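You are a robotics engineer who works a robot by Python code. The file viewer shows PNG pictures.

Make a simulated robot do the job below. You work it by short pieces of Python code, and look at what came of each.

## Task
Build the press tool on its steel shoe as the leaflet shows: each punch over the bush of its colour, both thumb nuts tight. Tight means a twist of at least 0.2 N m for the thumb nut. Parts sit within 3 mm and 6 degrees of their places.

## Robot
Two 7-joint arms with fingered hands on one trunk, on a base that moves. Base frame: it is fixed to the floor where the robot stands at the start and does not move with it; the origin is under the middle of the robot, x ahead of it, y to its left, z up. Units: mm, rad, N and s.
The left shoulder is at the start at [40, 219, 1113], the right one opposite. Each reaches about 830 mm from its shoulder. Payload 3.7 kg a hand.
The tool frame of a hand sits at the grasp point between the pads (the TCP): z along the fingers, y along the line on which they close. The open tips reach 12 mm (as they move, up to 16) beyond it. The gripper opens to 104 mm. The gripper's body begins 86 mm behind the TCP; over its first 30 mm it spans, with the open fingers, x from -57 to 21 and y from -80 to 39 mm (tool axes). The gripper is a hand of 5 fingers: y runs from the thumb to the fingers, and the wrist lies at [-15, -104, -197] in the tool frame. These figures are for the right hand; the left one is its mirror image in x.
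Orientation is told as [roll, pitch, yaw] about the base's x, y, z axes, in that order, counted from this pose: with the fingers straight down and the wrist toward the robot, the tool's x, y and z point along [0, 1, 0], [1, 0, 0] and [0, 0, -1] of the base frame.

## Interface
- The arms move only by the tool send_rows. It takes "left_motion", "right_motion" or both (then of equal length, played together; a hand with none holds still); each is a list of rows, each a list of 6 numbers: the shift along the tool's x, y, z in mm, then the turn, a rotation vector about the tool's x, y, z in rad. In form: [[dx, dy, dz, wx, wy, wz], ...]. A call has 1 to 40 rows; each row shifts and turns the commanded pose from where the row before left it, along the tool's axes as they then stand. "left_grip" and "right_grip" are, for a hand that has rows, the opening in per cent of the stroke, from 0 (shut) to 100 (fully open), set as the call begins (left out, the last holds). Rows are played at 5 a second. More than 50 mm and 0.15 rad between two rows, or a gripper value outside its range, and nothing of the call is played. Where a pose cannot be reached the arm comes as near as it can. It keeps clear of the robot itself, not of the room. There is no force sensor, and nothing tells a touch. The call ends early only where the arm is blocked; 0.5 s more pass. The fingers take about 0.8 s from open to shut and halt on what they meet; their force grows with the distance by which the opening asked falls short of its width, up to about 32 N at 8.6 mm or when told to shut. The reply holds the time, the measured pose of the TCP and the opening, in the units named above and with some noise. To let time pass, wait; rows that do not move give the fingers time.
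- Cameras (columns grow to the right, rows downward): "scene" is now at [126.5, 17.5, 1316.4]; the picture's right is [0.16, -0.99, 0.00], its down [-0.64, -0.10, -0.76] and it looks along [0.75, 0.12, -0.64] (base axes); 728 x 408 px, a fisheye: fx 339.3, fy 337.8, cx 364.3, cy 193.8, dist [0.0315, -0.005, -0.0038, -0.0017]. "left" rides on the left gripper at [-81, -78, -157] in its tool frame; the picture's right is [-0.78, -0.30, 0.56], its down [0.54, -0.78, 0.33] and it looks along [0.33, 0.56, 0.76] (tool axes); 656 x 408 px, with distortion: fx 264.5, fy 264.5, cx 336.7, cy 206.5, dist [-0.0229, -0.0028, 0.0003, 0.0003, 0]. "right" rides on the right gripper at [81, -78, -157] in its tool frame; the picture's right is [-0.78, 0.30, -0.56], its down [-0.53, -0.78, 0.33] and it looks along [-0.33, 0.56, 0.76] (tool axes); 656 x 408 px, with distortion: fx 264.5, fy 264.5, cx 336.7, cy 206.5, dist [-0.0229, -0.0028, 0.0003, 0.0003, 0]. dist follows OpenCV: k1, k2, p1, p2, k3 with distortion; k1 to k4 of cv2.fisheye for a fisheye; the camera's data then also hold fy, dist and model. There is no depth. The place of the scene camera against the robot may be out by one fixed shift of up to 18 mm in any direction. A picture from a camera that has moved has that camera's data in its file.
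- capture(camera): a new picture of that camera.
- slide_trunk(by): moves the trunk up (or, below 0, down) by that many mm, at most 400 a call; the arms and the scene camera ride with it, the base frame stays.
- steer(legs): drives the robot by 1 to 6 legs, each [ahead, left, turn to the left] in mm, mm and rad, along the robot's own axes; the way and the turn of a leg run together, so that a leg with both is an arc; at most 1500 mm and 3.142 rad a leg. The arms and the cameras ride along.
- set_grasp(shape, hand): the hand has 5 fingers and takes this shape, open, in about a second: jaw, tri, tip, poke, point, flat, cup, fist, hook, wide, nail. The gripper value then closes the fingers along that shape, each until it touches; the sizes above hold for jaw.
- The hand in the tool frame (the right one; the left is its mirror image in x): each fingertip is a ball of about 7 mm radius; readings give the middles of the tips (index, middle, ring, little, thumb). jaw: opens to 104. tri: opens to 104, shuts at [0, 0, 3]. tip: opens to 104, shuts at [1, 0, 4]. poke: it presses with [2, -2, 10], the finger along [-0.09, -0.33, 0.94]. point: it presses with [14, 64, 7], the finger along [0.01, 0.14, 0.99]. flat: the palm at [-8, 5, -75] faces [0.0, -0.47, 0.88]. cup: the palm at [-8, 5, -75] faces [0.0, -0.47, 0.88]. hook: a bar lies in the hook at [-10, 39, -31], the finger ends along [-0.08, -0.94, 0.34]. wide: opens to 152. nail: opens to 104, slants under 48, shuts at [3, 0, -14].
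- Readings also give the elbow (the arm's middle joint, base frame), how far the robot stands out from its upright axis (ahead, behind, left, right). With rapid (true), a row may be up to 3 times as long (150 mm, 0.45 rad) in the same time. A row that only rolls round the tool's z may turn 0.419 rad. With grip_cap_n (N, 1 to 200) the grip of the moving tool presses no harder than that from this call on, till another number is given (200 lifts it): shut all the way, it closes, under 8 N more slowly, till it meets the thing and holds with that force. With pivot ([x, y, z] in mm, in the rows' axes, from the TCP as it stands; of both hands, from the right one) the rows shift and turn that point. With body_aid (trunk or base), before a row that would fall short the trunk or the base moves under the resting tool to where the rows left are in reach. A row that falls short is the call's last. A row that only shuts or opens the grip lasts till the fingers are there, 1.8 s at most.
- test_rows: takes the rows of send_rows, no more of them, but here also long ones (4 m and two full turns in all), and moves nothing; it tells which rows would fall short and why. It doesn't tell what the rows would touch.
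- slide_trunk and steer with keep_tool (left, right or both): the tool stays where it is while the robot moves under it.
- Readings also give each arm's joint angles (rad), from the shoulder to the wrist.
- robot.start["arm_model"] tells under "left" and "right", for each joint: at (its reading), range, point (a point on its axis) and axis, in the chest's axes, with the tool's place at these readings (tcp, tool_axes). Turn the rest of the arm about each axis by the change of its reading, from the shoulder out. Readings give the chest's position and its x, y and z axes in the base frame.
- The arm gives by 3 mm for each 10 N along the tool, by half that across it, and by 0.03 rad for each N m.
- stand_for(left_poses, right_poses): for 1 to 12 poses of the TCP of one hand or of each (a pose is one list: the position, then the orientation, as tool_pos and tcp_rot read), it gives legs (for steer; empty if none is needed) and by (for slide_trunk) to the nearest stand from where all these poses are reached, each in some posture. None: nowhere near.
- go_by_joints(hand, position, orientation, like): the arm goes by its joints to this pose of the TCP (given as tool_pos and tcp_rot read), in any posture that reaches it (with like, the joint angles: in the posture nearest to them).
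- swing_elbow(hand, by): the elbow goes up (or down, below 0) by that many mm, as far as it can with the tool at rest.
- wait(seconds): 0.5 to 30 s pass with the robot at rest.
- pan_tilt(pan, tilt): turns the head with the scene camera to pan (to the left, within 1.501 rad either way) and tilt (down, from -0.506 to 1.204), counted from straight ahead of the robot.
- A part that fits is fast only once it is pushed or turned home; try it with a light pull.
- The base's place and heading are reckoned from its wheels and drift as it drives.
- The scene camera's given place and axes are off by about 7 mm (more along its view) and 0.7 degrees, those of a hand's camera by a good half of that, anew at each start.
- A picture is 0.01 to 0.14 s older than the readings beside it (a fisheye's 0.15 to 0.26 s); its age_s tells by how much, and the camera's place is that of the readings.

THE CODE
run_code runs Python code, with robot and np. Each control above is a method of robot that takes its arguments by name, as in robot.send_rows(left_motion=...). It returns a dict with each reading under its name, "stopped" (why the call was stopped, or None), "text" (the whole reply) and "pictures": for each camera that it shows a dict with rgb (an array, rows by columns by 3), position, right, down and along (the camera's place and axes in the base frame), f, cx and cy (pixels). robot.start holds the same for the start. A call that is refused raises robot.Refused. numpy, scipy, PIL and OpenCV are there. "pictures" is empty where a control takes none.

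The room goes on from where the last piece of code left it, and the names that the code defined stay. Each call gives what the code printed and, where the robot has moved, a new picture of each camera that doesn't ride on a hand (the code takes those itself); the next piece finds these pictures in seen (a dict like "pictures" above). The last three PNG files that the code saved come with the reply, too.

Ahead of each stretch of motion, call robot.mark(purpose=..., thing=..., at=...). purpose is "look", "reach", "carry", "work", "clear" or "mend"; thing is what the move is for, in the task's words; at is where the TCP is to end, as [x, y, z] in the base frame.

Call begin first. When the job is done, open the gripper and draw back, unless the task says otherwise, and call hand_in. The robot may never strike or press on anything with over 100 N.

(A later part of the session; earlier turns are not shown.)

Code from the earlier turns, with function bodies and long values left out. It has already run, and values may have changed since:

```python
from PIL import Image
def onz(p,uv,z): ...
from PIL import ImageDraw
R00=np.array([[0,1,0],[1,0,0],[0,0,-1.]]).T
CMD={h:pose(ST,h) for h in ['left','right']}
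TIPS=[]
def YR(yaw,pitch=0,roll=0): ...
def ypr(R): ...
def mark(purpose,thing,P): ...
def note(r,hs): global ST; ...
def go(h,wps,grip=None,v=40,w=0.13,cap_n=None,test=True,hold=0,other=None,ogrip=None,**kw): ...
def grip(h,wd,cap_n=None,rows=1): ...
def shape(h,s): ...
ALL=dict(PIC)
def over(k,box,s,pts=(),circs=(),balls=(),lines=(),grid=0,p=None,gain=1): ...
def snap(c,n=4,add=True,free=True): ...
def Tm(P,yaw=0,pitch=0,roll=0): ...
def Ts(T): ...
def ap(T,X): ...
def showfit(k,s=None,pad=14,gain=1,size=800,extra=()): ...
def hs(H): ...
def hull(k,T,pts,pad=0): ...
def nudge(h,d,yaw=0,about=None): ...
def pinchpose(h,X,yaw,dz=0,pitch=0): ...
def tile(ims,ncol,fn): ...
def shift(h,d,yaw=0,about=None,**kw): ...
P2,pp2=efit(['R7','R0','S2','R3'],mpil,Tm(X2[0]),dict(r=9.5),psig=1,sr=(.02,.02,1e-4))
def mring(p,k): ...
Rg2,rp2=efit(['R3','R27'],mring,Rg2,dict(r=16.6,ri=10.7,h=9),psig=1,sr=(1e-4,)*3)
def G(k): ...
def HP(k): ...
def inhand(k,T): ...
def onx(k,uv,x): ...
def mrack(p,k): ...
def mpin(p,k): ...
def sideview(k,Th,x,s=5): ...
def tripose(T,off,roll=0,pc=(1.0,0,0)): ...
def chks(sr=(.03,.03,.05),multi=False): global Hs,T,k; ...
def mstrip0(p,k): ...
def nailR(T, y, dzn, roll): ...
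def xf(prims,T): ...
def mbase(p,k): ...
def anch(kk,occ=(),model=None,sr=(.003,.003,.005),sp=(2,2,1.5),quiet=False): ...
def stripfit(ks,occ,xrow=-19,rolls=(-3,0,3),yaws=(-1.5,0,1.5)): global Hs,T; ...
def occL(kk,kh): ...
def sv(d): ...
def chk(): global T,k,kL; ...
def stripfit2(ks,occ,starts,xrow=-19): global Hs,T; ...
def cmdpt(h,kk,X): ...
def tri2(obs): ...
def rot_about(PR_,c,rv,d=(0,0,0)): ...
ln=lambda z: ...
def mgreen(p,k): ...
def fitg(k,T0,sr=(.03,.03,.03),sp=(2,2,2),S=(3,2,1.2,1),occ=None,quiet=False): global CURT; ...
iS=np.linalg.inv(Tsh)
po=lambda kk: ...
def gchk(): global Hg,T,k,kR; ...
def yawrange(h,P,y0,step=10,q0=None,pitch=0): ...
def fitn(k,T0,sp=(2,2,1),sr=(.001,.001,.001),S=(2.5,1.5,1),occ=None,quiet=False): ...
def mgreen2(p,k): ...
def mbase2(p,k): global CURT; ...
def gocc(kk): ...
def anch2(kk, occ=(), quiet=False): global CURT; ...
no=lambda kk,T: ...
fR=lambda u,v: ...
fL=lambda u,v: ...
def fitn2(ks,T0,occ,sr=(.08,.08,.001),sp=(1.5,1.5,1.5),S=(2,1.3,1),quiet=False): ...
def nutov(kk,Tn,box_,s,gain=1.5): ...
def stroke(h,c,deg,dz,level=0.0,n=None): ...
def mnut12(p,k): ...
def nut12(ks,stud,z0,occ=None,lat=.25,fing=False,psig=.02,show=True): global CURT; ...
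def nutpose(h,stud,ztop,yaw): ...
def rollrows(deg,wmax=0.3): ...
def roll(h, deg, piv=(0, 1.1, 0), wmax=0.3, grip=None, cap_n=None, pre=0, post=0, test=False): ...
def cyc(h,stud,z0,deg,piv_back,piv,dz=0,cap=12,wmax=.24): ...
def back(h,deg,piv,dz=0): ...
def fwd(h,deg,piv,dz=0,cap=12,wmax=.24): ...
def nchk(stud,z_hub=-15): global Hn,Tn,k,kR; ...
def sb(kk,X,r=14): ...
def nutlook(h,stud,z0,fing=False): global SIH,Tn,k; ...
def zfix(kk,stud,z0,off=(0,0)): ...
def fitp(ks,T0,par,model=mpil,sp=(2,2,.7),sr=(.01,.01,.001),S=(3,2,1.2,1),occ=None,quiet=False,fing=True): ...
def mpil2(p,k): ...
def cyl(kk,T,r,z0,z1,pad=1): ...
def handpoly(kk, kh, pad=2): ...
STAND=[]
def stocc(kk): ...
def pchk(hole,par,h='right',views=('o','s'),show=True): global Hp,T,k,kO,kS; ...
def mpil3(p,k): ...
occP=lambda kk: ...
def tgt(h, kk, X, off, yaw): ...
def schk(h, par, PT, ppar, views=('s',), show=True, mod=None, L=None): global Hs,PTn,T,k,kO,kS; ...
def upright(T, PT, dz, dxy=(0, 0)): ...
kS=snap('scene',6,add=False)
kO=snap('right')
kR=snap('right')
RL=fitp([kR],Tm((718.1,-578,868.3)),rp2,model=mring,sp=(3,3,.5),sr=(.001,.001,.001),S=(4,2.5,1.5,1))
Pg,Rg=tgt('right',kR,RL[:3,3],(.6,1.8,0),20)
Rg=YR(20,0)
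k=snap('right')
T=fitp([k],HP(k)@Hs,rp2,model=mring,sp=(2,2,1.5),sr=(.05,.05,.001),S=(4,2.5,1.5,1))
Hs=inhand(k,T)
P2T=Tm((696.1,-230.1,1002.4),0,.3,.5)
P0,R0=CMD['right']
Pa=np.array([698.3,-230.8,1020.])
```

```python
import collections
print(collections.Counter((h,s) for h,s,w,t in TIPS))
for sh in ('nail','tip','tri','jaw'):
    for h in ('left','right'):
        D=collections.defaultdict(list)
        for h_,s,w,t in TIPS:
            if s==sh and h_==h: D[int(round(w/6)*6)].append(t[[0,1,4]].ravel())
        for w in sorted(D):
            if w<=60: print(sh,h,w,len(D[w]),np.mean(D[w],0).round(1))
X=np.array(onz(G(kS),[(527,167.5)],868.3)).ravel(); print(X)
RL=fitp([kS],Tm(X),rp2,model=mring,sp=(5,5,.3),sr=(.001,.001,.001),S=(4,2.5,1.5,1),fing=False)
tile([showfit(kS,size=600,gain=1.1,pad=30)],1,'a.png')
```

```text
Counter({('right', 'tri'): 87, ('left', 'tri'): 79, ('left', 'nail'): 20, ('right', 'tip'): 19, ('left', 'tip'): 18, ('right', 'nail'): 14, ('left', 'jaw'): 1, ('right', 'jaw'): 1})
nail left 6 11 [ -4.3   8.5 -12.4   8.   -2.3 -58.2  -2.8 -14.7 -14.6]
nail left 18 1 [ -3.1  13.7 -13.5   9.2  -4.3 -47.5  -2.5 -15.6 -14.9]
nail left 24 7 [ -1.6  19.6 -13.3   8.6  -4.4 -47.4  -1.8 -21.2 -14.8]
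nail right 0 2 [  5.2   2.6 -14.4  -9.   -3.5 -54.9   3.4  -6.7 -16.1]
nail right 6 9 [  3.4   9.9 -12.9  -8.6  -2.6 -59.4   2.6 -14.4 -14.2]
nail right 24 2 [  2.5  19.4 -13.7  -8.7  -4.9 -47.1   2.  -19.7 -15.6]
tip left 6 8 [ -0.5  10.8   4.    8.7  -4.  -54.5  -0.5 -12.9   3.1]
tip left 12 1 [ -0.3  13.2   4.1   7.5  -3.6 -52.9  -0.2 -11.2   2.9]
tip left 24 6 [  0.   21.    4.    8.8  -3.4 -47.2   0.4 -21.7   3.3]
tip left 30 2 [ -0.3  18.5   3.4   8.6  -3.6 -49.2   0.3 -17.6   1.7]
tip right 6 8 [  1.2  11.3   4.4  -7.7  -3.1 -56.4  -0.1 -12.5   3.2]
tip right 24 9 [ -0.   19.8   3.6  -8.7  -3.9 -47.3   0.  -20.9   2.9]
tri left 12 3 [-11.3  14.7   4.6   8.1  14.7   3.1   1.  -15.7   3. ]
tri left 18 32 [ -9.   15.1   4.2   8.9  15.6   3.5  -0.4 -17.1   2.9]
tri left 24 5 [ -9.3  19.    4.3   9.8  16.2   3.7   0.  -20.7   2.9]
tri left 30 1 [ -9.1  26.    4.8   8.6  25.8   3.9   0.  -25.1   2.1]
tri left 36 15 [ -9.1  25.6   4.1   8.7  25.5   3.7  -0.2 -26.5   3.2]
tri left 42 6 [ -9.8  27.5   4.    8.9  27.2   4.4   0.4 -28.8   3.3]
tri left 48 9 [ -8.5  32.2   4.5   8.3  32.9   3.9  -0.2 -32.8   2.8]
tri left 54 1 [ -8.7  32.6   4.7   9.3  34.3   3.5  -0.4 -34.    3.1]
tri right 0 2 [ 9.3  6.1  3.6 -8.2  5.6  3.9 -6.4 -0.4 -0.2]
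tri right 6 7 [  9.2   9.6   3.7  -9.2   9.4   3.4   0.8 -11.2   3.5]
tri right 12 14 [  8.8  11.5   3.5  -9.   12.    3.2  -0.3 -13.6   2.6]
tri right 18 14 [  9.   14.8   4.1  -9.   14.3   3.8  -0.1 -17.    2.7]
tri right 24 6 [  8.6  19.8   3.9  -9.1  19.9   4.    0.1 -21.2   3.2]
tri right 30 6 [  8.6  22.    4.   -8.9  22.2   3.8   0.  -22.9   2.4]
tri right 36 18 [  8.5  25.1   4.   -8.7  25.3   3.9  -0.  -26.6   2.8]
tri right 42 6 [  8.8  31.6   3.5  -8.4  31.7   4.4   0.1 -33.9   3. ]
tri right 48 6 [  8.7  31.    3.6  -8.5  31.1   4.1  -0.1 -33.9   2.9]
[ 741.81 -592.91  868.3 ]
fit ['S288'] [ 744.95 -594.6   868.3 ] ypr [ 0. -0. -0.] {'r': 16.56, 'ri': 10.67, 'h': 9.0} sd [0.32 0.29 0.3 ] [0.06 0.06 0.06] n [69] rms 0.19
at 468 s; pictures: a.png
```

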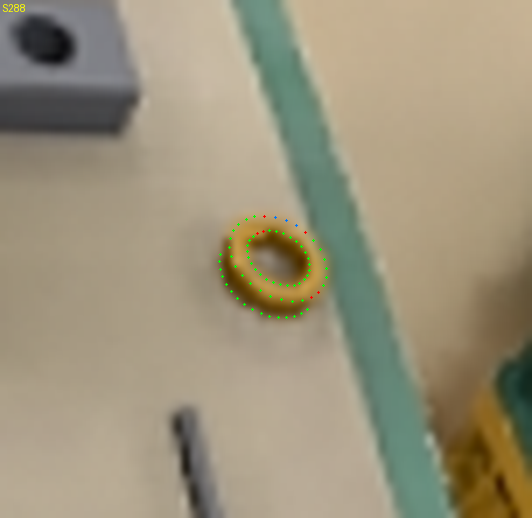

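```python
sel=[]
for kk,p in ALL.items():
    if 'tips' in p and p['tips'][0][2]<-8:
        print(kk,p['tcp'][0].round(1),p['cmd'][0].round(1),ypr(p['cmd'][1]).round(0),p['tips'][0],p['tips'][4]); sel.append(kk)
ims=[]
for kk in sel:
    if ALL[kk]['tcp'][0][2]<880:
        X=ap(HP(kk),(0,0,-12)); im=over(kk,sb(kk,X,55),4,gain=1.3); ImageDraw.Draw(im).text((2,2),kk,fill=(255,255,0)); ims.append(im)
tile(ims[:12],4,'a.png')
```

```text
L48 [827.7  99.9 905.3] [830.9 101.  903.5] [-49.   0.   0.] [ -1.5  19.6 -14.5] [ -1.6 -21.6 -14.9]
L50 [830.4  99.8 852.8] [831.9 100.2 850.6] [-49.   0.   0.] [ -1.5  19.6 -14.5] [ -1.6 -21.6 -14.9]
L51 [829.2 101.6 851.6] [831.3  99.6 848.4] [-49.   0.   0.] [ -1.5  19.6 -14.5] [ -1.6 -21.6 -14.9]
L52 [830.6  98.1 852.4] [831.3  99.6 848.4] [-49.   0.   0.] [ -3.1  13.7 -13.5] [ -2.5 -15.6 -14.9]
L53 [829.5 101.4 864.9] [831.3  99.6 864.4] [-49.   0.   0.] [ -3.2   6.7 -15.6] [ -3.4 -12.8 -18. ]
L54 [828.8 100.9 852.9] [831.3  99.6 851.6] [-49.   0.   0.] [ -1.8  19.2 -12.5] [ -1.5 -20.9 -14.9]
L55 [828.9  98.9 853.2] [831.3  99.6 851.6] [-49.   0.   0.] [ -7.2   8.8 -12.8] [ -2.8 -14.4 -15.1]
L56 [830.3  99.5 865.1] [831.3  99.6 863.6] [-49.   0.   0.] [ -6.4   8.1 -11.7] [ -2.8 -14.4 -15.1]
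L58 [ 724.8 -310.2  938.5] [ 726.9 -308.5  936.3] [10. -0.  0.] [ -3.5   8.9 -11.8] [ -4.  -15.5 -14. ]
L61 [ 726.1 -310.7  933.4] [ 728.2 -309.7  932.7] [ 7.  3. -3.] [ -3.5   8.9 -11.8] [ -4.  -15.5 -14. ]
L64 [ 728.2 -311.8  924.6] [ 728.4 -309.7  922.2] [ 7.  3. -3.] [ -3.5   8.9 -11.8] [ -0.8 -14.6 -13.7]
L67 [ 726.2 -312.6  916.8] [ 727.6 -309.7  910.2] [ 7.  3. -3.] [ -3.5   8.2 -11.5] [ -2.7 -15.1 -14. ]
L70 [ 723.7 -312.7  921.2] [ 727.  -310.3  919. ] [  9.   3. -10.] [ -4.2   9.1 -12.3] [ -2.7 -15.1 -14. ]
L73 [ 726.  -311.7  915.8] [ 727.6 -310.   914.5] [  9.   3. -10.] [ -4.2   9.1 -12.3] [ -2.7 -15.1 -14. ]
L76 [ 725.8 -310.8  909.4] [ 727.7 -310.3  907.9] [  8.   3. -14.] [ -3.8   8.3 -12.5] [ -2.7 -15.1 -14. ]
L79 [ 714.7 -125.4  987.2] [ 715. -125.  985.] [-27.   0.   0.] [ -1.5  19.9 -12.2] [ -2.4 -21.  -14.6]
R91 [ 878.6 -570.9  877.4] [ 879.8 -569.5  873. ] [ 8. -0.  6.] [  2.6  18.6 -13.6] [  1.8 -19.5 -16.4]
R92 [ 879.1 -568.3  856. ] [ 881.1 -567.4  851.4] [ 8. -0.  6.] [  2.4  20.1 -13.8] [  2.1 -19.9 -14.8]
R93 [ 879.8 -568.2  858. ] [ 881.1 -567.4  851.4] [ 8. -0.  6.] [  2.8   9.9 -12.6] [  2.2 -14.5 -14.2]
R94 [ 881.  -570.4  918.6] [ 881.1 -569.4  913.4] [ 8. -0.  6.] [  2.8   9.9 -12.6] [  2.2 -14.5 -14.2]
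R95 [ 686.2 -323.3  939.1] [ 688.3 -322.3  935.8] [5. 2. 9.] [  2.8   9.9 -12.6] [  2.2 -14.5 -14.2]
L96 [ 716.2 -125.5  987.7] [ 715. -125.  985.] [-27.   0.   0.] [ -1.5  19.9 -12.2] [ -2.4 -21.  -14.6]
R97 [ 689.  -321.2  935.7] [ 689.8 -321.3  932.3] [5. 2. 9.] [  2.8   9.9 -12.6] [  2.2 -14.5 -14.2]
L98 [ 716.3 -125.5  987.6] [ 715. -125.  985.] [-27.   0.   0.] [ -1.5  19.9 -12.2] [ -2.4 -21.  -14.6]
R99 [ 688.7 -322.5  924.5] [ 689.4 -321.7  921.3] [5. 2. 9.] [  4.1   8.5 -14.5] [  1.8 -15.3 -14.1]
L100 [ 716.1 -125.6  987.7] [ 715. -125.  985.] [-27.   0.   0.] [ -1.5  19.9 -12.2] [ -2.4 -21.  -14.6]
R101 [ 688.9 -322.8  922.8] [ 688.3 -322.   918.7] [5. 9. 9.] [  4.1  10.3 -12.9] [  3.5 -14.  -14.4]
L102 [ 716.1 -125.3  987.7] [ 715. -125.  985.] [-27.   0.   0.] [ -1.5  19.9 -12.2] [ -2.4 -21.  -14.6]
R103 [ 687.2 -321.6  920.3] [ 688.  -321.4  916.6] [ 5.  4. 12.] [  4.1  10.3 -12.9] [  4.2 -13.8 -13.4]
L104 [ 716.3 -126.   987.7] [ 715. -125.  985.] [-27.   0.   0.] [ -1.5  19.9 -12.2] [ -2.4 -21.  -14.6]
R105 [ 686.4 -321.2  914.7] [ 688.1 -321.2  908.1] [ 5.  4. 12.] [  4.1  10.3 -12.9] [  3.1 -14.1 -14.6]
L106 [ 715.9 -125.5  987.8] [ 715. -125.  985.] [-27.   0.   0.] [ -1.5  19.9 -12.2] [ -2.4 -21.  -14.6]
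R108 [ 689.  -322.4  916.8] [ 688.4 -321.9  906.9] [ 5.  3. 16.] [  5.8   2.5 -13.5] [  3.4  -6.7 -16.1]
L109 [ 715.8 -125.4  987.8] [ 715. -125.  985.] [-27.   0.   0.] [ -1.5  19.9 -12.2] [ -2.4 -21.  -14.6]
R110 [ 681.6 -275.7  965.5] [ 681.9 -276.   963.4] [6. 0. 0.] [  4.6   2.8 -15.3] [  3.4  -6.7 -16.1]
L111 [ 716.1 -125.4  987.7] [ 715. -125.  985.] [-27.   0.   0.] [ -1.5  19.9 -12.2] [ -2.4 -21.  -14.6]
L114 [ 716.1 -125.3  987.7] [ 715. -125.  985.] [-27.   0.   0.] [ -1.5  19.9 -12.2] [ -2.4 -21.  -14.6]
L116 [ 716.1 -125.   987.6] [ 715. -125.  985.] [-27.   0.   0.] [ -1.5  19.9 -12.2] [ -2.4 -21.  -14.6]
L119 [ 714.5 -126.1  987.1] [ 715. -125.  985.] [-27.   0.   0.] [ -1.5  19.9 -12.2] [ -2.4 -21.  -14.6]
at 468 s; pictures: a.png
```

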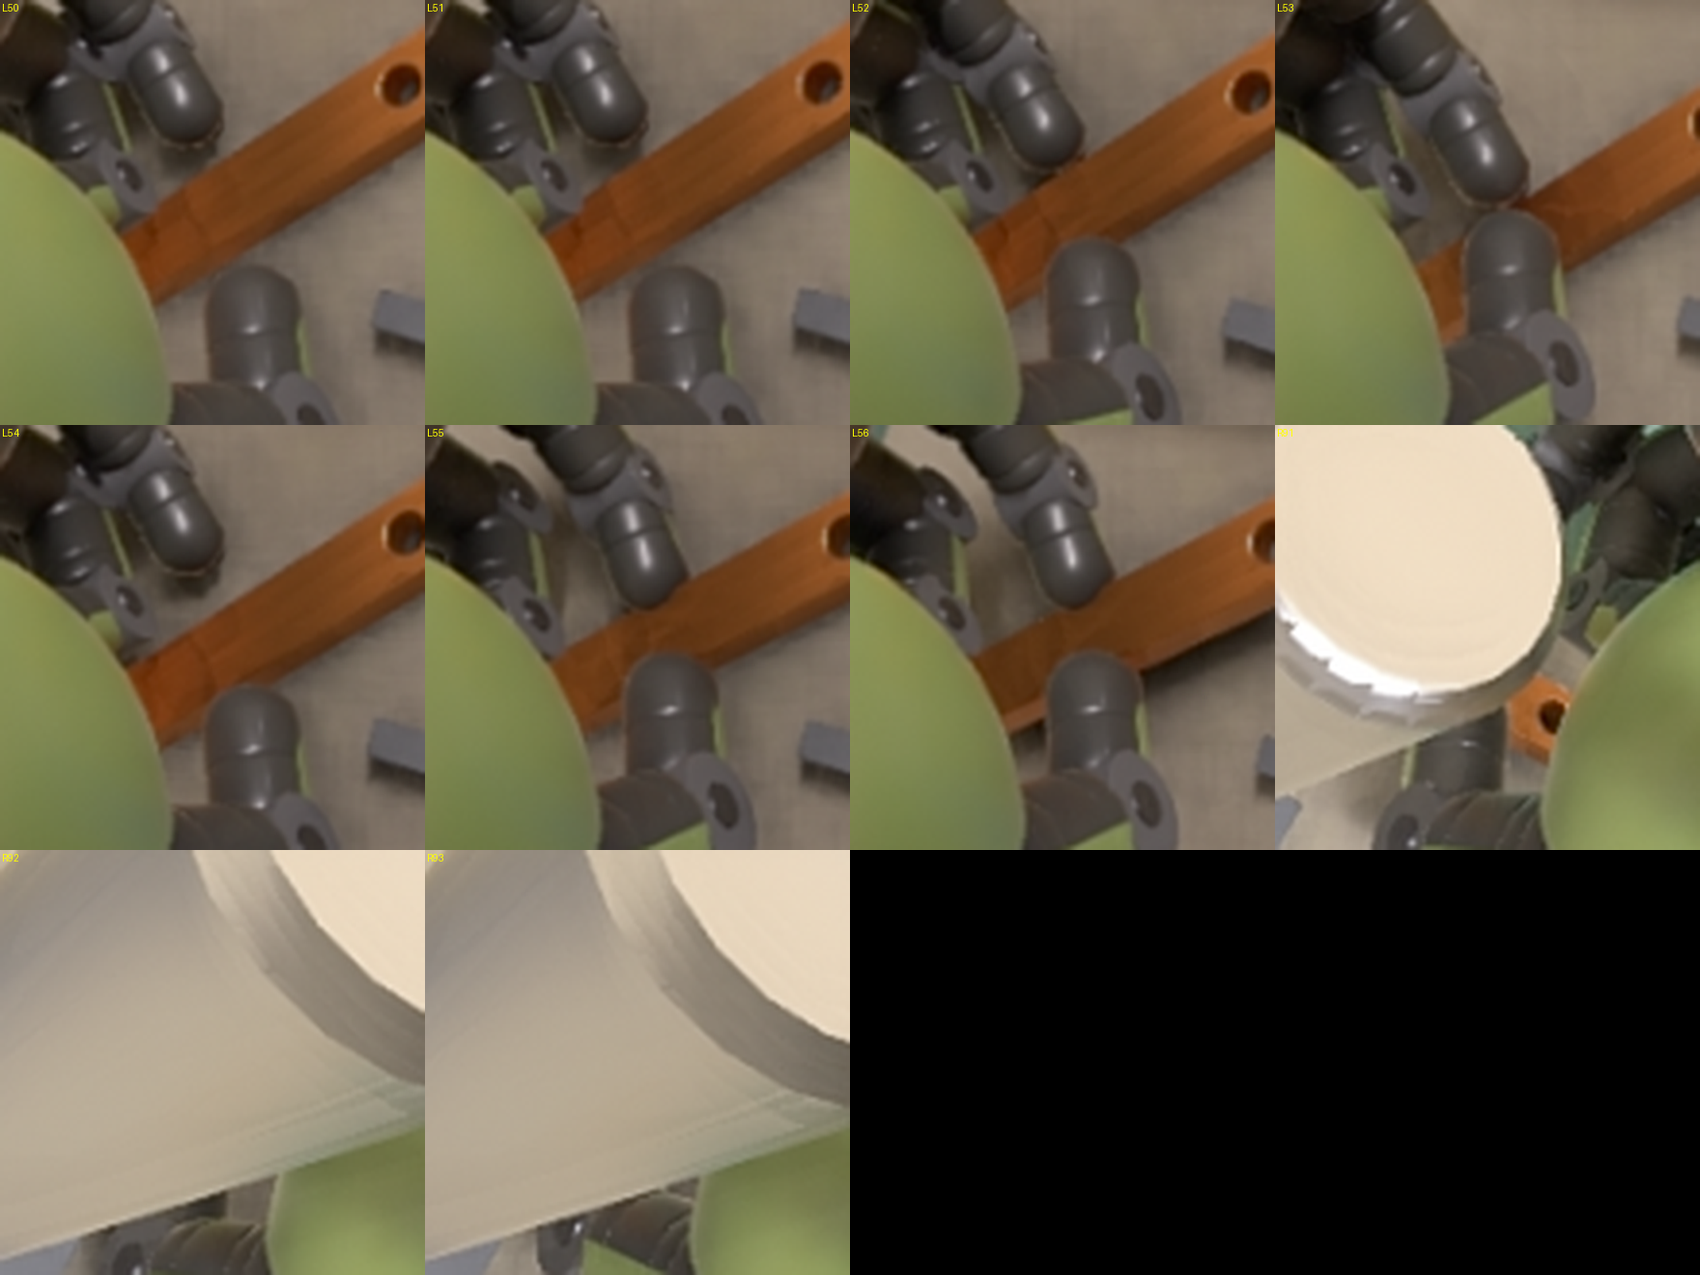

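```python
ims=[]
for kk,kh in (('L111','R110'),('L109','R108'),('L96','R95'),('L79','L79'),('L48','L48'),('R110','R110')):
    Th=HP(kh); t=ALL[kh]['tips']; X=ap(Th,(0,0,-14)); r=22 if kk!=kh else 42
    im=over(kk,sb(kk,X,r),int(280/r),gain=1.5,balls=[(ap(Th,t[i]),7) for i in (0,4)]); ImageDraw.Draw(im).text((2,2),kk,fill=(255,255,0)); ims.append(im)
tile(ims,3,'a.png')
```

```text
at 468 s; pictures: a.png
```

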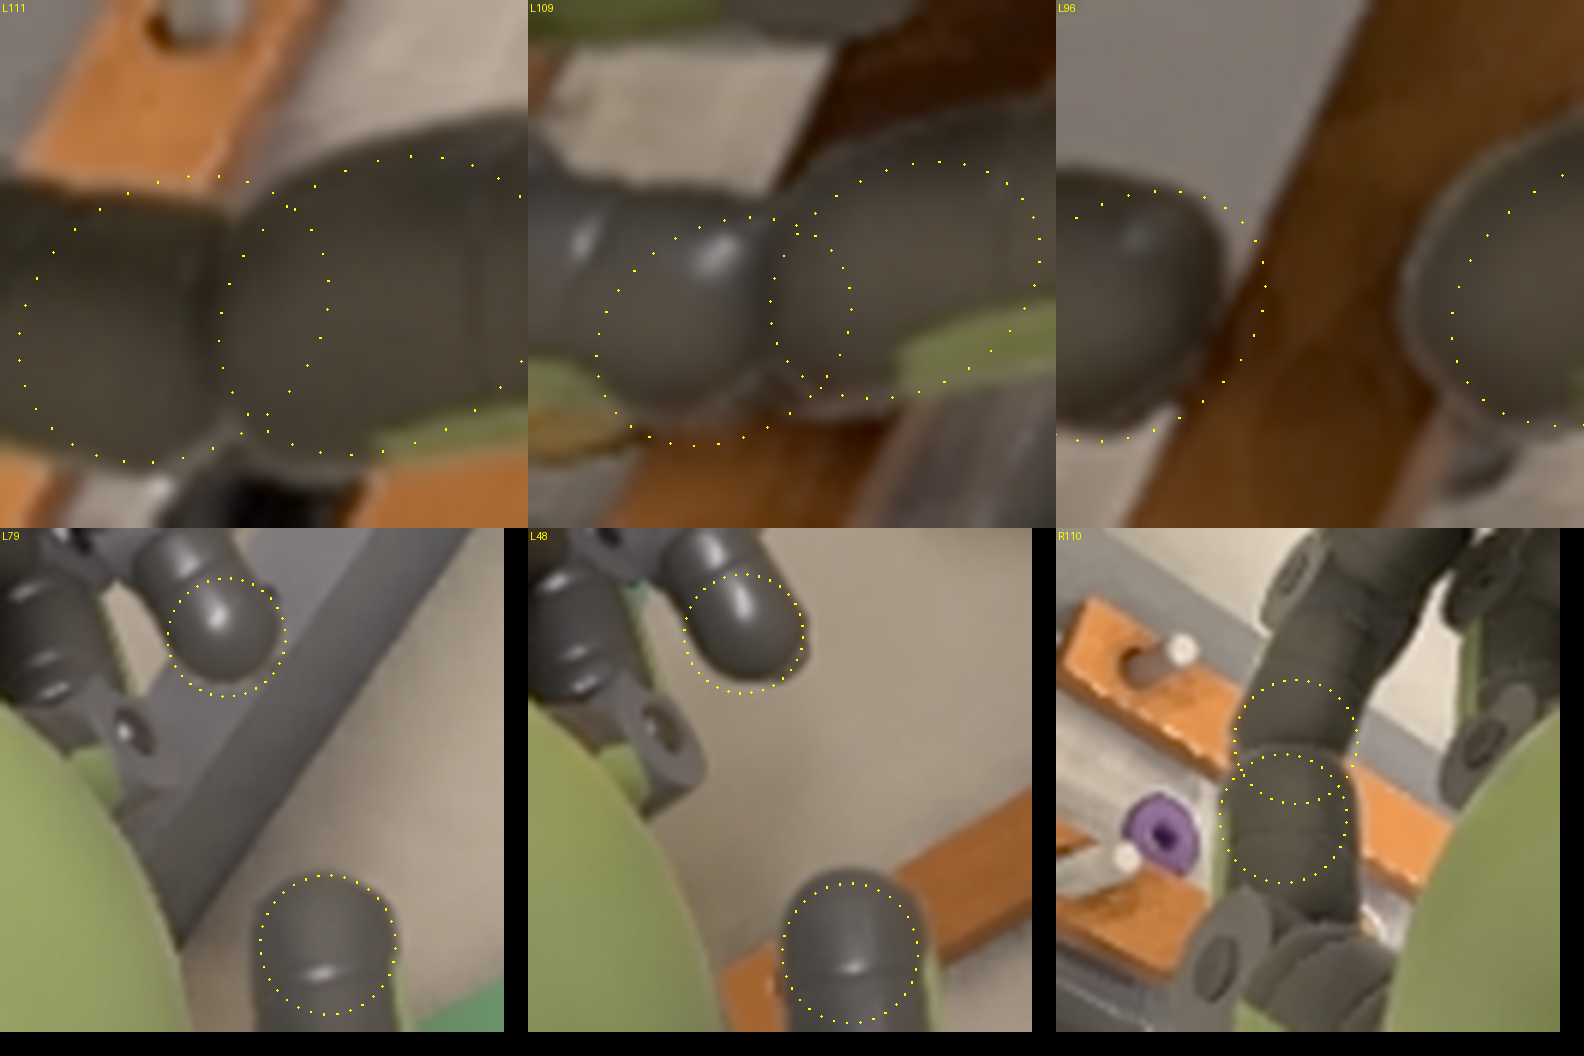

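```python
Pr,Rr=pinchpose('right',(744.9,-594.6,885),20); Pr=Pr-(Rr@R00.T)@np.array([0,2,0])
mark('mend','large brass ring',Pr)
shape('right','nail')
P0,R0=CMD['right']
go('right',[((700,-290,1036),R0),((708,-400,1042),R0),((735,-540,1000),R0),(Pr+[0,3,40],Rr),(Pr,Rr)],grip=43)
kR=snap('right')
RL=fitp([kR],RL,rp2,model=mring,sp=(3,3,.5),sr=(.001,.001,.001),S=(4,2.5,1.5,1)); print(hs(inhand(kR,RL)))
tile([showfit(kR,size=700,gain=1.1,pad=50)],1,'a.png')
```

```text
right at [ 698.78 -229.58 1026.7 ] ypr [20.11  0.23  0.  ] err [0.48 1.22 6.7 ] [-0.08  0.22  0.11] w 96.1 t 468.5 
   q [1.791, 0.407, -1.859, 1.909, 1.049, -1.091, 1.347] elbow [ 551. -561. 1296.] tips [[1.9, 54.1, 4.7], [-8.6, -4.3, -45.4], [-0.6, -58.5, 2.1]]
[[1.9, 54.1, 4.7], [-8.6, -4.3, -45.4], [-24.4, -7.0, -57.1], [-36.4, -8.1, -63.9], [-0.6, -58.5, 2.1]]
right at [ 745.05 -599.56  886.7 ] ypr [20.06  0.29  0.11] err [-1.33 -1.46  4.  ] [0.01 0.31 0.05] w 42.5 t 471.9 
   q [1.573, 1.138, -2.077, 1.555, 1.491, -0.424, 0.134] elbow [ 408. -733. 1226.] tips [[1.0, 28.3, -13.8], [-8.9, -4.4, -47.0], [2.4, -29.7, -15.0]]
R289 cmd [ 746.39 -598.1   882.7 ] cam-cmd [-1.48 -2.53  2.78] [0.06 0.27 0.1 ] read-cmd [-1.63 -1.26  2.2 ] [0.01 0.31 0.05]
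fit ['R289'] [ 743.69 -593.39  868.34] ypr [ 0. -0. -0.] {'r': 16.56, 'ri': 10.66, 'h': 9.0} sd [0.23 0.11 0.41] [0.06 0.06 0.06] n [71] rms 0.25
[  0.28   5.98 -15.72] ypr [-20.04  -0.16  -0.02]
at 472 s; pictures: scene, a.png
```

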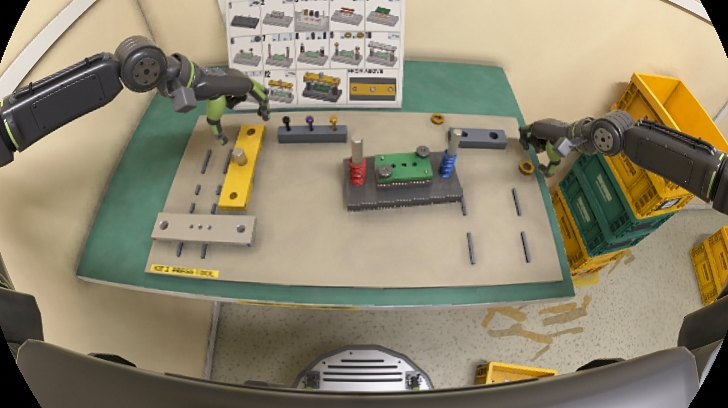

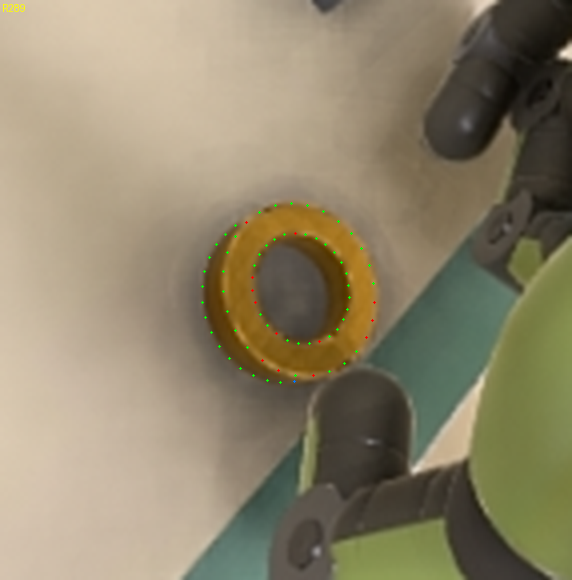

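```python
Pg,Rg=tgt('right',kR,RL[:3,3],(.3,3.5,17.8),20); print(Pg)
mark('mend','large brass ring',Pg)
go('right',[(Pg+[0,0,14],Rg),(Pg,Rg)],v=10)
k=snap('right'); T=fitp([k],RL,rp2,model=mring,sp=(2,2,.5),sr=(.001,.001,.001)); Hs=inhand(k,T); print(hs(Hs))
tile([showfit(k,size=700,gain=1.1,pad=45)],1,'a.png')
```

```text
[ 745.47 -595.78  849.19]
right at [ 744.1  -596.05  853.7 ] ypr [20.06  0.29  0.  ] err [-1.37 -0.27  4.51] [-0.1   0.27  0.06] w 42.5 t 473.8 
   q [1.491, 1.093, -2.079, 1.504, 1.449, -0.351, 0.169] elbow [ 415. -727. 1214.] tips [[1.0, 28.3, -13.8], [-8.9, -4.4, -47.0], [2.4, -29.7, -15.0]]
R290 cmd [ 745.47 -595.78  849.19] cam-cmd [-2.09 -0.15  3.53] [0.11 0.28 0.08] read-cmd [-1.67 -0.07  2.71] [-0.1   0.27  0.06]
fit ['R290'] [ 742.76 -593.41  868.12] ypr [ 0. -0. -0.] {'r': 16.56, 'ri': 10.66, 'h': 9.0} sd [0.26 0.13 0.4 ] [0.06 0.06 0.06] n [62] rms 0.29
[-0.79  2.87 17.23] ypr [-20.04  -0.15  -0.  ]
at 474 s; pictures: scene, a.png
```

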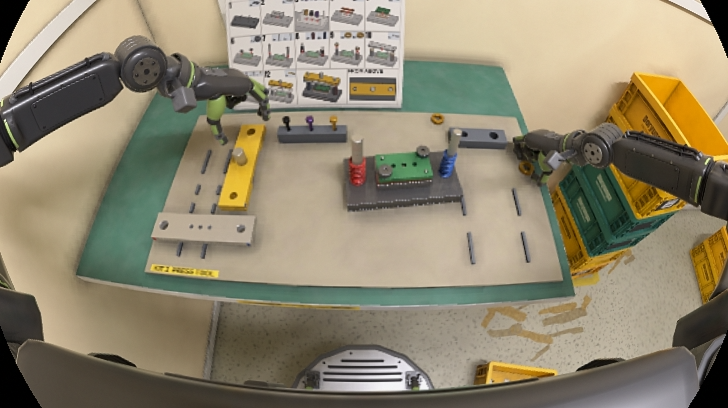

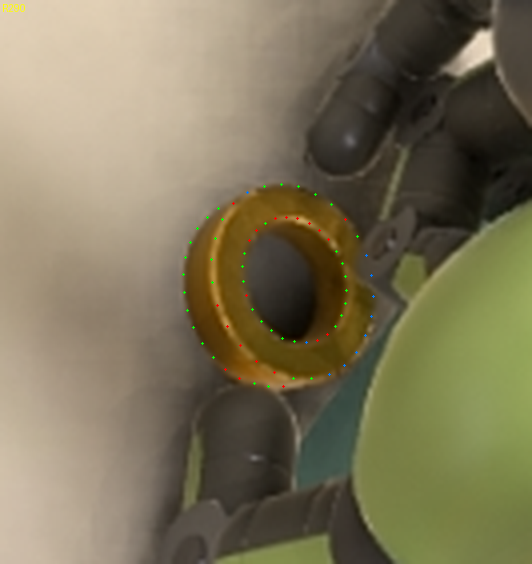

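```python
shift('right',(-.5,-.3,-1.2))
grip('right',0,cap_n=5)
k=snap('right'); T=fitp([k],T,rp2,model=mring,sp=(2,2,1),sr=(.05,.05,.001)); Hs=inhand(k,T); print(hs(Hs)); ims=[showfit(k,size=600,gain=1.1,pad=35)]
mark('carry','large brass ring',(697,-231,1005))
go('right',[nudge('right',(0,0,16))],v=8,test=False)
k=snap('right'); T=fitp([k],HP(k)@Hs,rp2,model=mring,sp=(2,2,1.5),sr=(.05,.05,.001),S=(4,2.5,1.5,1)); Hs=inhand(k,T); print(hs(Hs)); ims.append(showfit(k,size=600,gain=1.1,pad=35))
tile(ims,2,'a.png')
```

```text
right at [ 744.28 -597.2   852.  ] ypr [20.06  0.29  0.  ] err [-0.69 -1.12  4.01] [-0.1   0.27  0.06] w 42.5 t 474.2 
   q [1.487, 1.094, -2.079, 1.504, 1.449, -0.347, 0.169] elbow [ 418. -729. 1211.] tips [[1.0, 28.3, -13.8], [-8.9, -4.4, -47.0], [2.4, -29.7, -15.0]]
   wanted [-0.5 -0.3 -1.2] read [ 0.18 -1.15 -1.7 ]
right at [ 743.82 -597.01  852.7 ] ypr [20.06  0.29  0.  ] err [-1.15 -0.94  4.71] [-0.1   0.27  0.06] w 26.7 t 475.9 
   q [1.487, 1.096, -2.079, 1.504, 1.449, -0.347, 0.168] elbow [ 418. -728. 1213.] tips [[1.9, 20.5, -13.0], [-8.7, -4.1, -52.7], [2.0, -23.5, -14.8]]
R291 cmd [ 744.97 -596.08  847.99] cam-cmd [-3.17 -1.47  2.4 ] [ 0.15  0.28 -0.02] read-cmd [-1.45 -0.74  2.91] [-0.1   0.27  0.06]
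fit ['R291'] [ 742.34 -593.79  867.73] ypr [0.03 2.29 1.4 ] {'r': 16.56, 'ri': 10.67, 'h': 9.0} sd [0.45 0.19 0.64] [1.04 0.93 0.06] n [46] rms 0.26
[-0.38  3.2  18.26] ypr [-19.98   2.14   1.4 ]
right at [ 743.04 -596.27  869.2 ] ypr [20.06  0.29  0.  ] err [-1.93 -0.19  5.21] [-0.1   0.27  0.06] w 26.1 t 476.8 
   q [1.52, 1.119, -2.065, 1.538, 1.45, -0.391, 0.166] elbow [ 413. -732. 1221.] tips [[1.9, 20.5, -13.0], [-9.4, -2.8, -57.0], [2.0, -23.5, -14.8]]
R292 cmd [ 744.97 -596.08  863.99] cam-cmd [-2.62  0.25  3.26] [0.2  0.27 0.06] read-cmd [-2.23  0.01  3.41] [-0.1   0.27  0.06]
fit ['R292'] [ 741.63 -592.82  885.43] ypr [0.05 1.53 1.52] {'r': 16.56, 'ri': 10.67, 'h': 9.0} sd [0.59 0.24 0.87] [1.26 1.05 0.06] n [47] rms 0.31
[-0.84  3.72 19.6 ] ypr [-19.98   1.39   1.5 ]
at 477 s; pictures: scene, a.png
```

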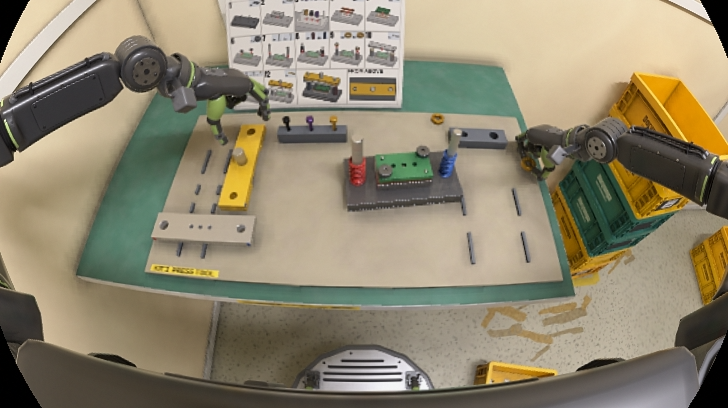

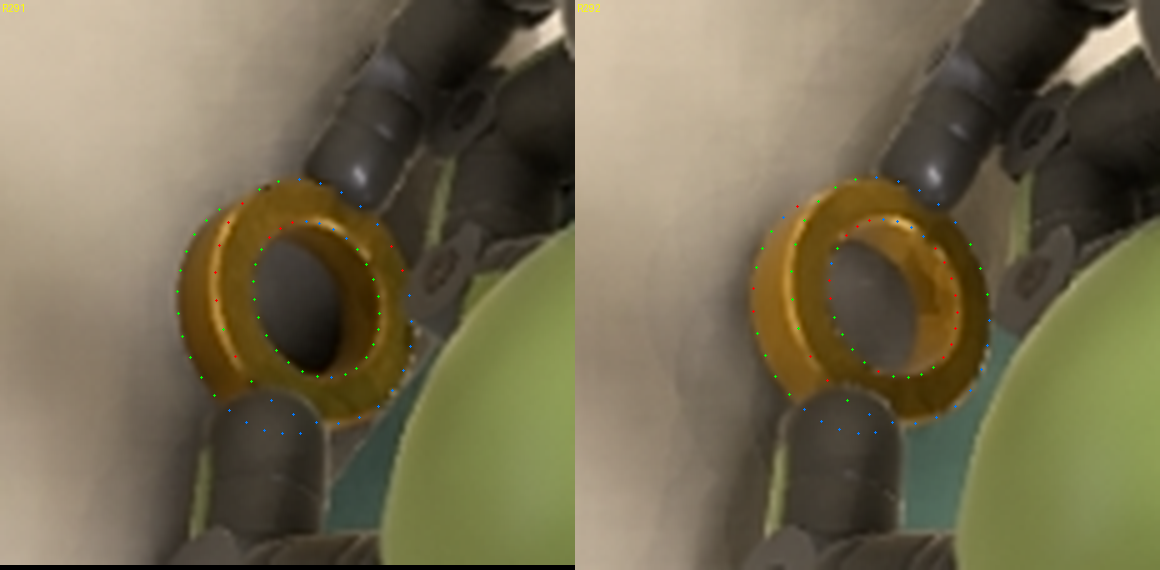

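```python
k0=k; r=robot.wait(seconds=2); note(r,['right'])
k=snap('right'); T=fitp([k],HP(k)@Hs,rp2,model=mring,sp=(2,2,.3),sr=(.05,.05,.001),S=(3,2,1.5,1)); print(hs(inhand(k,T)))
bx=sb(k,T[:3,3],42); bx=tuple(int(b) for b in bx)
a=ALL[k0]['rgbf'][bx[1]:bx[3],bx[0]:bx[2]]; b=ALL[k]['rgbf'][bx[1]:bx[3],bx[0]:bx[2]]
d=Image.fromarray(np.clip(128+3*(b-a),0,255).astype(np.uint8)).resize((588,588),Image.BICUBIC)
tile([over(k0,bx,7),over(k,bx,7),d],3,'a.png')
```

```text
right at [ 743.19 -596.43  869.1 ] ypr [20.06  0.29  0.  ] err [-1.78 -0.36  5.11] [-0.1   0.27  0.06] w 26.1 t 478.8 
   q [1.52, 1.119, -2.065, 1.536, 1.45, -0.391, 0.164] elbow [ 413. -732. 1221.] tips [[1.9, 20.5, -13.0], [-9.4, -2.8, -57.0], [2.0, -23.5, -14.8]]
R293 cmd [ 744.97 -596.08  863.99] cam-cmd [-2.48  0.06  3.16] [0.19 0.28 0.07] read-cmd [-2.08 -0.16  3.31] [-0.1   0.27  0.06]
fit ['R293'] [ 741.71 -592.9   885.42] ypr [0.06 1.31 1.67] {'r': 16.56, 'ri': 10.67, 'h': 9.0} sd [0.23 0.13 0.29] [1.3  1.06 0.06] n [47] rms 0.33
[-0.84  3.72 19.65] ypr [-19.98   1.16   1.65]
at 479 s; pictures: scene, a.png
```

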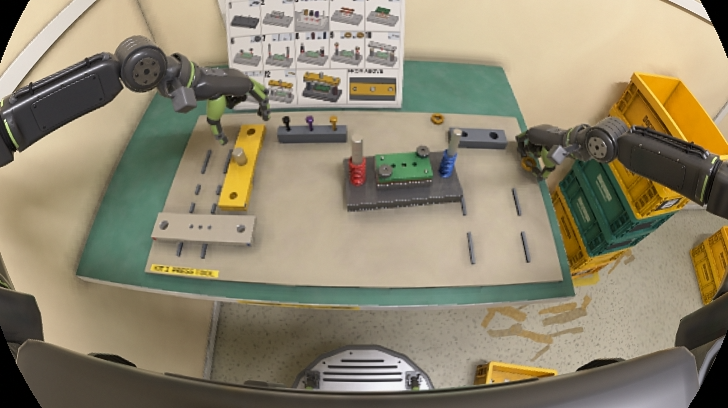

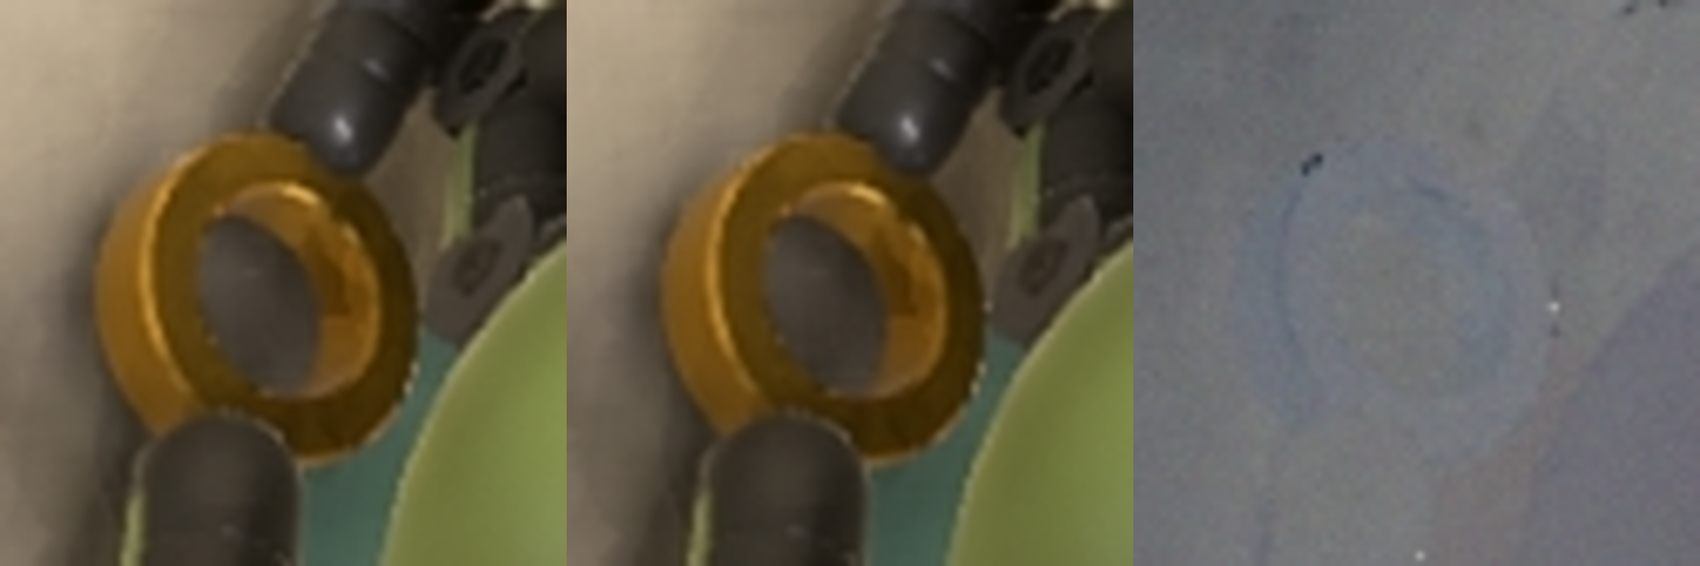

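```python
P0,R0=CMD['right']; Pa=np.array([697.5,-233.8,1000.])
mark('carry','large brass ring',Pa)
go('right',[(P0+[-2,3,40],R0),((728,-560,975),R0),((712,-470,1020),R0),((703,-370,1026),R0),((699,-275,1014),R0),(Pa,R0)],v=32)
Hs=Hs@Tm((0,0,-.6))
schk('right',rp2,P2T,pp2,views=('o','s'),mod=mring)
```

```text
right at [ 696.97 -232.2  1004.5 ] ypr [20.06  0.29  0.  ] err [-0.53  1.6   4.5 ] [-0.1   0.27  0.06] w 26.8 t 483.2 
   q [1.738, 0.414, -1.871, 1.916, 0.983, -1.084, 1.368] elbow [ 553. -563. 1280.] tips [[2.9, 19.4, -13.0], [-9.4, -2.8, -57.0], [2.0, -23.5, -14.8]]
R294 cmd [ 697.5 -233.8 1000. ] cam-cmd [-2.   -1.03  3.26] [-0.08  0.18  0.01] read-cmd [-0.83  1.8   2.7 ] [-0.1   0.27  0.06]
L295 cmd [ 730.  -30. 1000.] cam-cmd [-1.05  0.85  3.72] [-0.32  0.04 -0.04] read-cmd [-1.11  0.1   2.4 ] [-0.28 -0.04 -0.26]
picture S296
Traceback (most recent call last):
  File "code234", line 5, in <module>
    schk('right',rp2,P2T,pp2,views=('o','s'),mod=mring)
    ~~~~^^^^^^^^^^^^^^^^^^^^^^^^^^^^^^^^^^^^^^^^^^^^^^^
  File "code214", line 15, in schk
    ims=[showfit(kk,size=480,gain=1.3,pad=22,extra=[(PT[:3,3],ppar['r'])]) for kk in ks]
         ~~~~~~~^^^^^^^^^^^^^^^^^^^^^^^^^^^^^^^^^^^^^^^^^^^^^^^^^^^^^^^^^^
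  File "code26", line 68, in showfit
    u=uv[ok]; box=(int(max(0,u[:,0].min()-pad)),int(max(0,u[:,1].min()-pad)),int(min(Wd,u[:,0].max()+pad)),int(min(H,u[:,1].max()+pad)))
                             ~~~~~~~~~~^^
ValueError: zero-size array to reduction operation minimum which has no identity
at 483 s; pictures: scene
```

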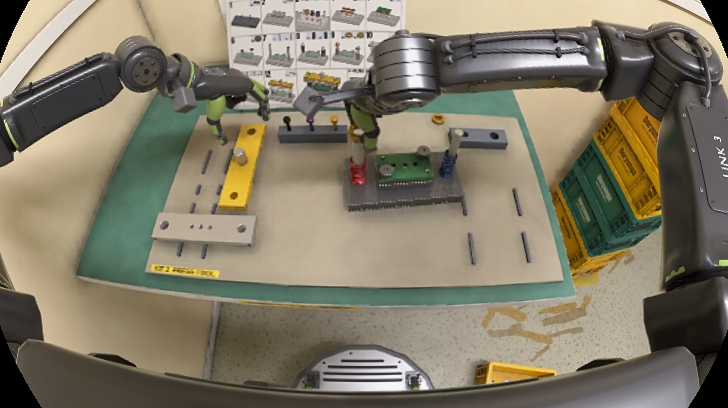

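```python
_showfit=showfit
def showfit(k,**kw):
    try: return _showfit(k,**kw)
    except ValueError: return Image.new('RGB',(10,10))
schk('right',rp2,P2T,pp2,views=('o','s'),mod=mring)
tile([over(kk,sb(kk,T[:3,3]-[0,0,12],r),s,gain=1.3,circs=[(T[:3,3],rp2['r']),(T[:3,3],rp2['ri']),(PTn[:3,3],9.8,(255,0,255))]) for kk,r,s in ((k,50,6),(kS,20,14))],2,'b.png')
```

```text
R297 cmd [ 697.5 -233.8 1000. ] cam-cmd [-2.   -1.03  3.26] [-0.08  0.18  0.01] read-cmd [-0.83  1.8   2.7 ] [-0.1   0.27  0.06]
L298 cmd [ 730.  -30. 1000.] cam-cmd [-1.05  0.85  3.72] [-0.32  0.04 -0.04] read-cmd [-1.11  0.1   2.4 ] [-0.28 -0.04 -0.26]
picture S299
pillar top [  0.18  83.69 119.03] ypr [-5.72  0.59  1.39] 
part bottom - pillar top [-0.29 -0.1  11.57] part top - pillar top [-0.28 -0.72 20.55] 
in hand [-0.87  3.53 18.8 ] ypr [-19.94  -0.35   3.87]
at 483 s; pictures: a.png, b.png
```

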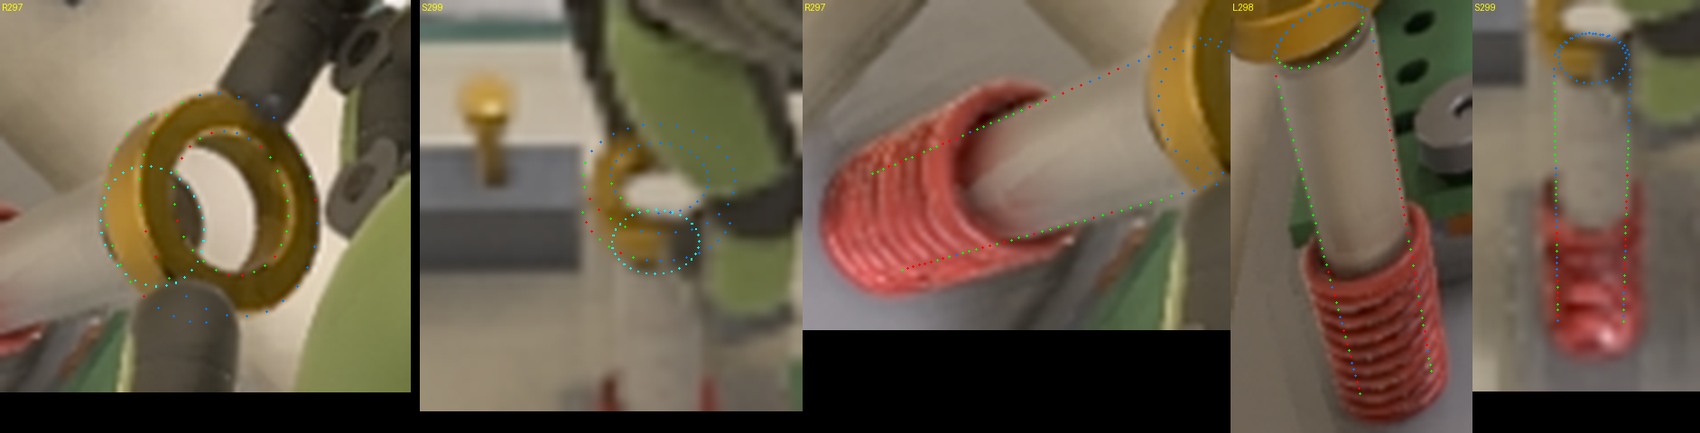

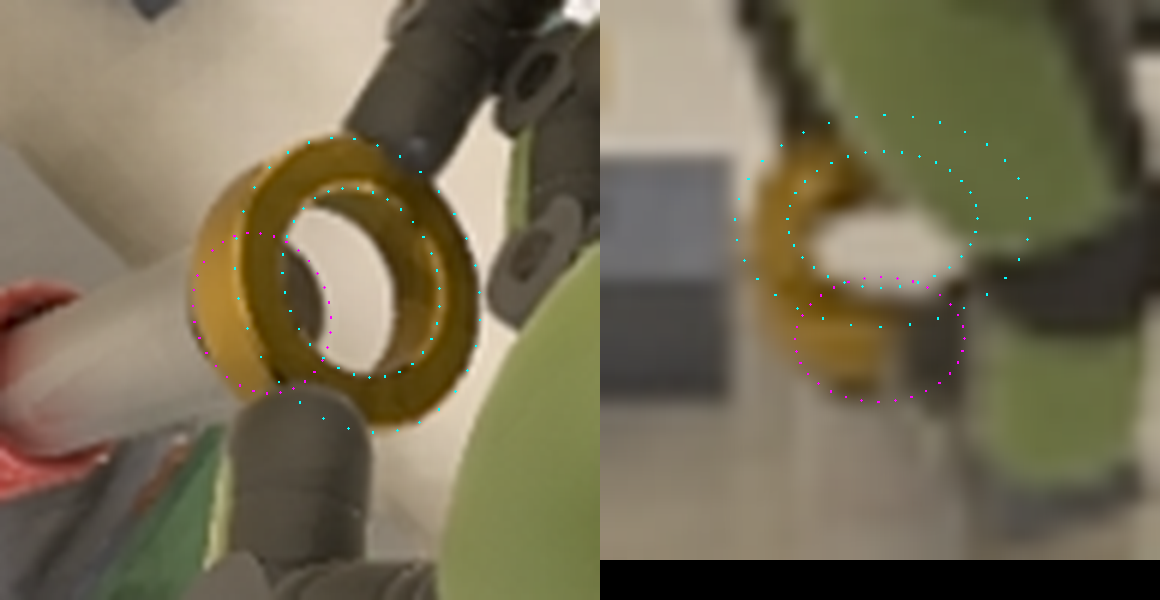

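```python
shift('right',(0,.3,-8),v=4)
def rchk(h,par,PT,ppar,show=True):
    global k,kO,T,Hs,PTn
    o='left' if h=='right' else 'right'; r=par['r']; L=par['h']
    k=snap(h); T=HP(k)@Hs; anch2(k,[cyl(k,T,r+1.5,1,-L-1)]+stocc(k),quiet=True); T=HP(k)@Hs
    kO=snap(o); anch2(kO,[cyl(kO,T,r+2,1,-L-1)]+stocc(kO)+handpoly(kO,k),quiet=True); ks=[k,kO]
    tp=ALL[k]['tips']; Th=HP(k)
    def fo(kk): 
        ball=np.array([(x,y,z) for x in (-1,0,1) for y in (-1,0,1) for z in (-1,0,1) if (x,y,z)!=(0,0,0)],float); ball/=np.linalg.norm(ball,axis=1)[:,None]
        return [hull(kk,Th,np.r_[tp[i]+[1.8*(h=='right'),0,-2.3*(h=='right')]+8*ball,tp[i]+[0,s*22,-10]+9*ball],0) for i,s in ((0,1),(4,-1))]
    occ={kk:fo(kk) for kk in ks}
    T=fitp(ks,T,par,model=mring,sp=(1.5,1.5,1.5),sr=(.04,.04,.001),S=(5,3,1.5,1),occ=occ,quiet=True,fing=False); Hs=inhand(k,T)
    ims=[showfit(kk,size=480,gain=1.3,pad=22,extra=[(PT[:3,3],ppar['r'])]) for kk in ks]
    oc2={kk:occ[kk]+[cyl(kk,T,r+.5,0,-L)]+[cyl(kk,*s) for s in STAND[2:]] for kk in ks}
    PTn=fitp(ks,PT,ppar,model=mpil3,sp=(1.5,1.5,.4),sr=(.008,.008,.001),S=(4,2,1.2,1),occ=oc2,quiet=True)
    ims+=[showfit(kk,size=480,gain=1.3,pad=12) for kk in ks]
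    print('pillar top',Ts(iS@PTn),'\npart bottom - pillar top',ap(T,(0,0,-L))-PTn[:3,3],'part top - pillar top',T[:3,3]-PTn[:3,3],'\nin hand',hs(Hs))
    if show: tile(ims,len(ims),'a.png')
P2T=PTn.copy()
rchk('right',rp2,P2T,pp2)
```

```text
right at [ 697.59 -233.85  996.8 ] ypr [20.06  0.34  0.  ] err [ 0.09 -0.35  4.8 ] [-0.12  0.32  0.06] w 26.4 t 484.2 
   q [1.719, 0.41, -1.878, 1.911, 0.96, -1.08, 1.379] elbow [ 556. -562. 1277.] tips [[2.9, 19.4, -13.0], [-9.4, -2.8, -57.0], [2.0, -23.5, -14.8]]
   wanted [ 0.   0.3 -8. ] read [ 0.63 -1.65 -7.7 ]
R300 cmd [ 697.5 -233.5  992. ] cam-cmd [-1.01 -0.82  2.19] [ 0.03  0.27 -0.02] read-cmd [-0.21 -0.15  3.  ] [-0.12  0.32  0.06]
L301 cmd [ 730.  -30. 1000.] cam-cmd [-0.97  1.03  3.72] [-0.32  0.03 -0.03] read-cmd [-1.08  0.19  2.4 ] [-0.28 -0.04 -0.15]
pillar top [ -0.6   84.39 119.04] ypr [-5.72  0.53  1.38] 
part bottom - pillar top [ 2.3  -0.76  0.38] part top - pillar top [ 2.04 -1.06  9.37] 
in hand [ 0.74  2.37 15.99] ypr [-19.91  -2.19   1.82]
at 484 s; pictures: scene, a.png
```

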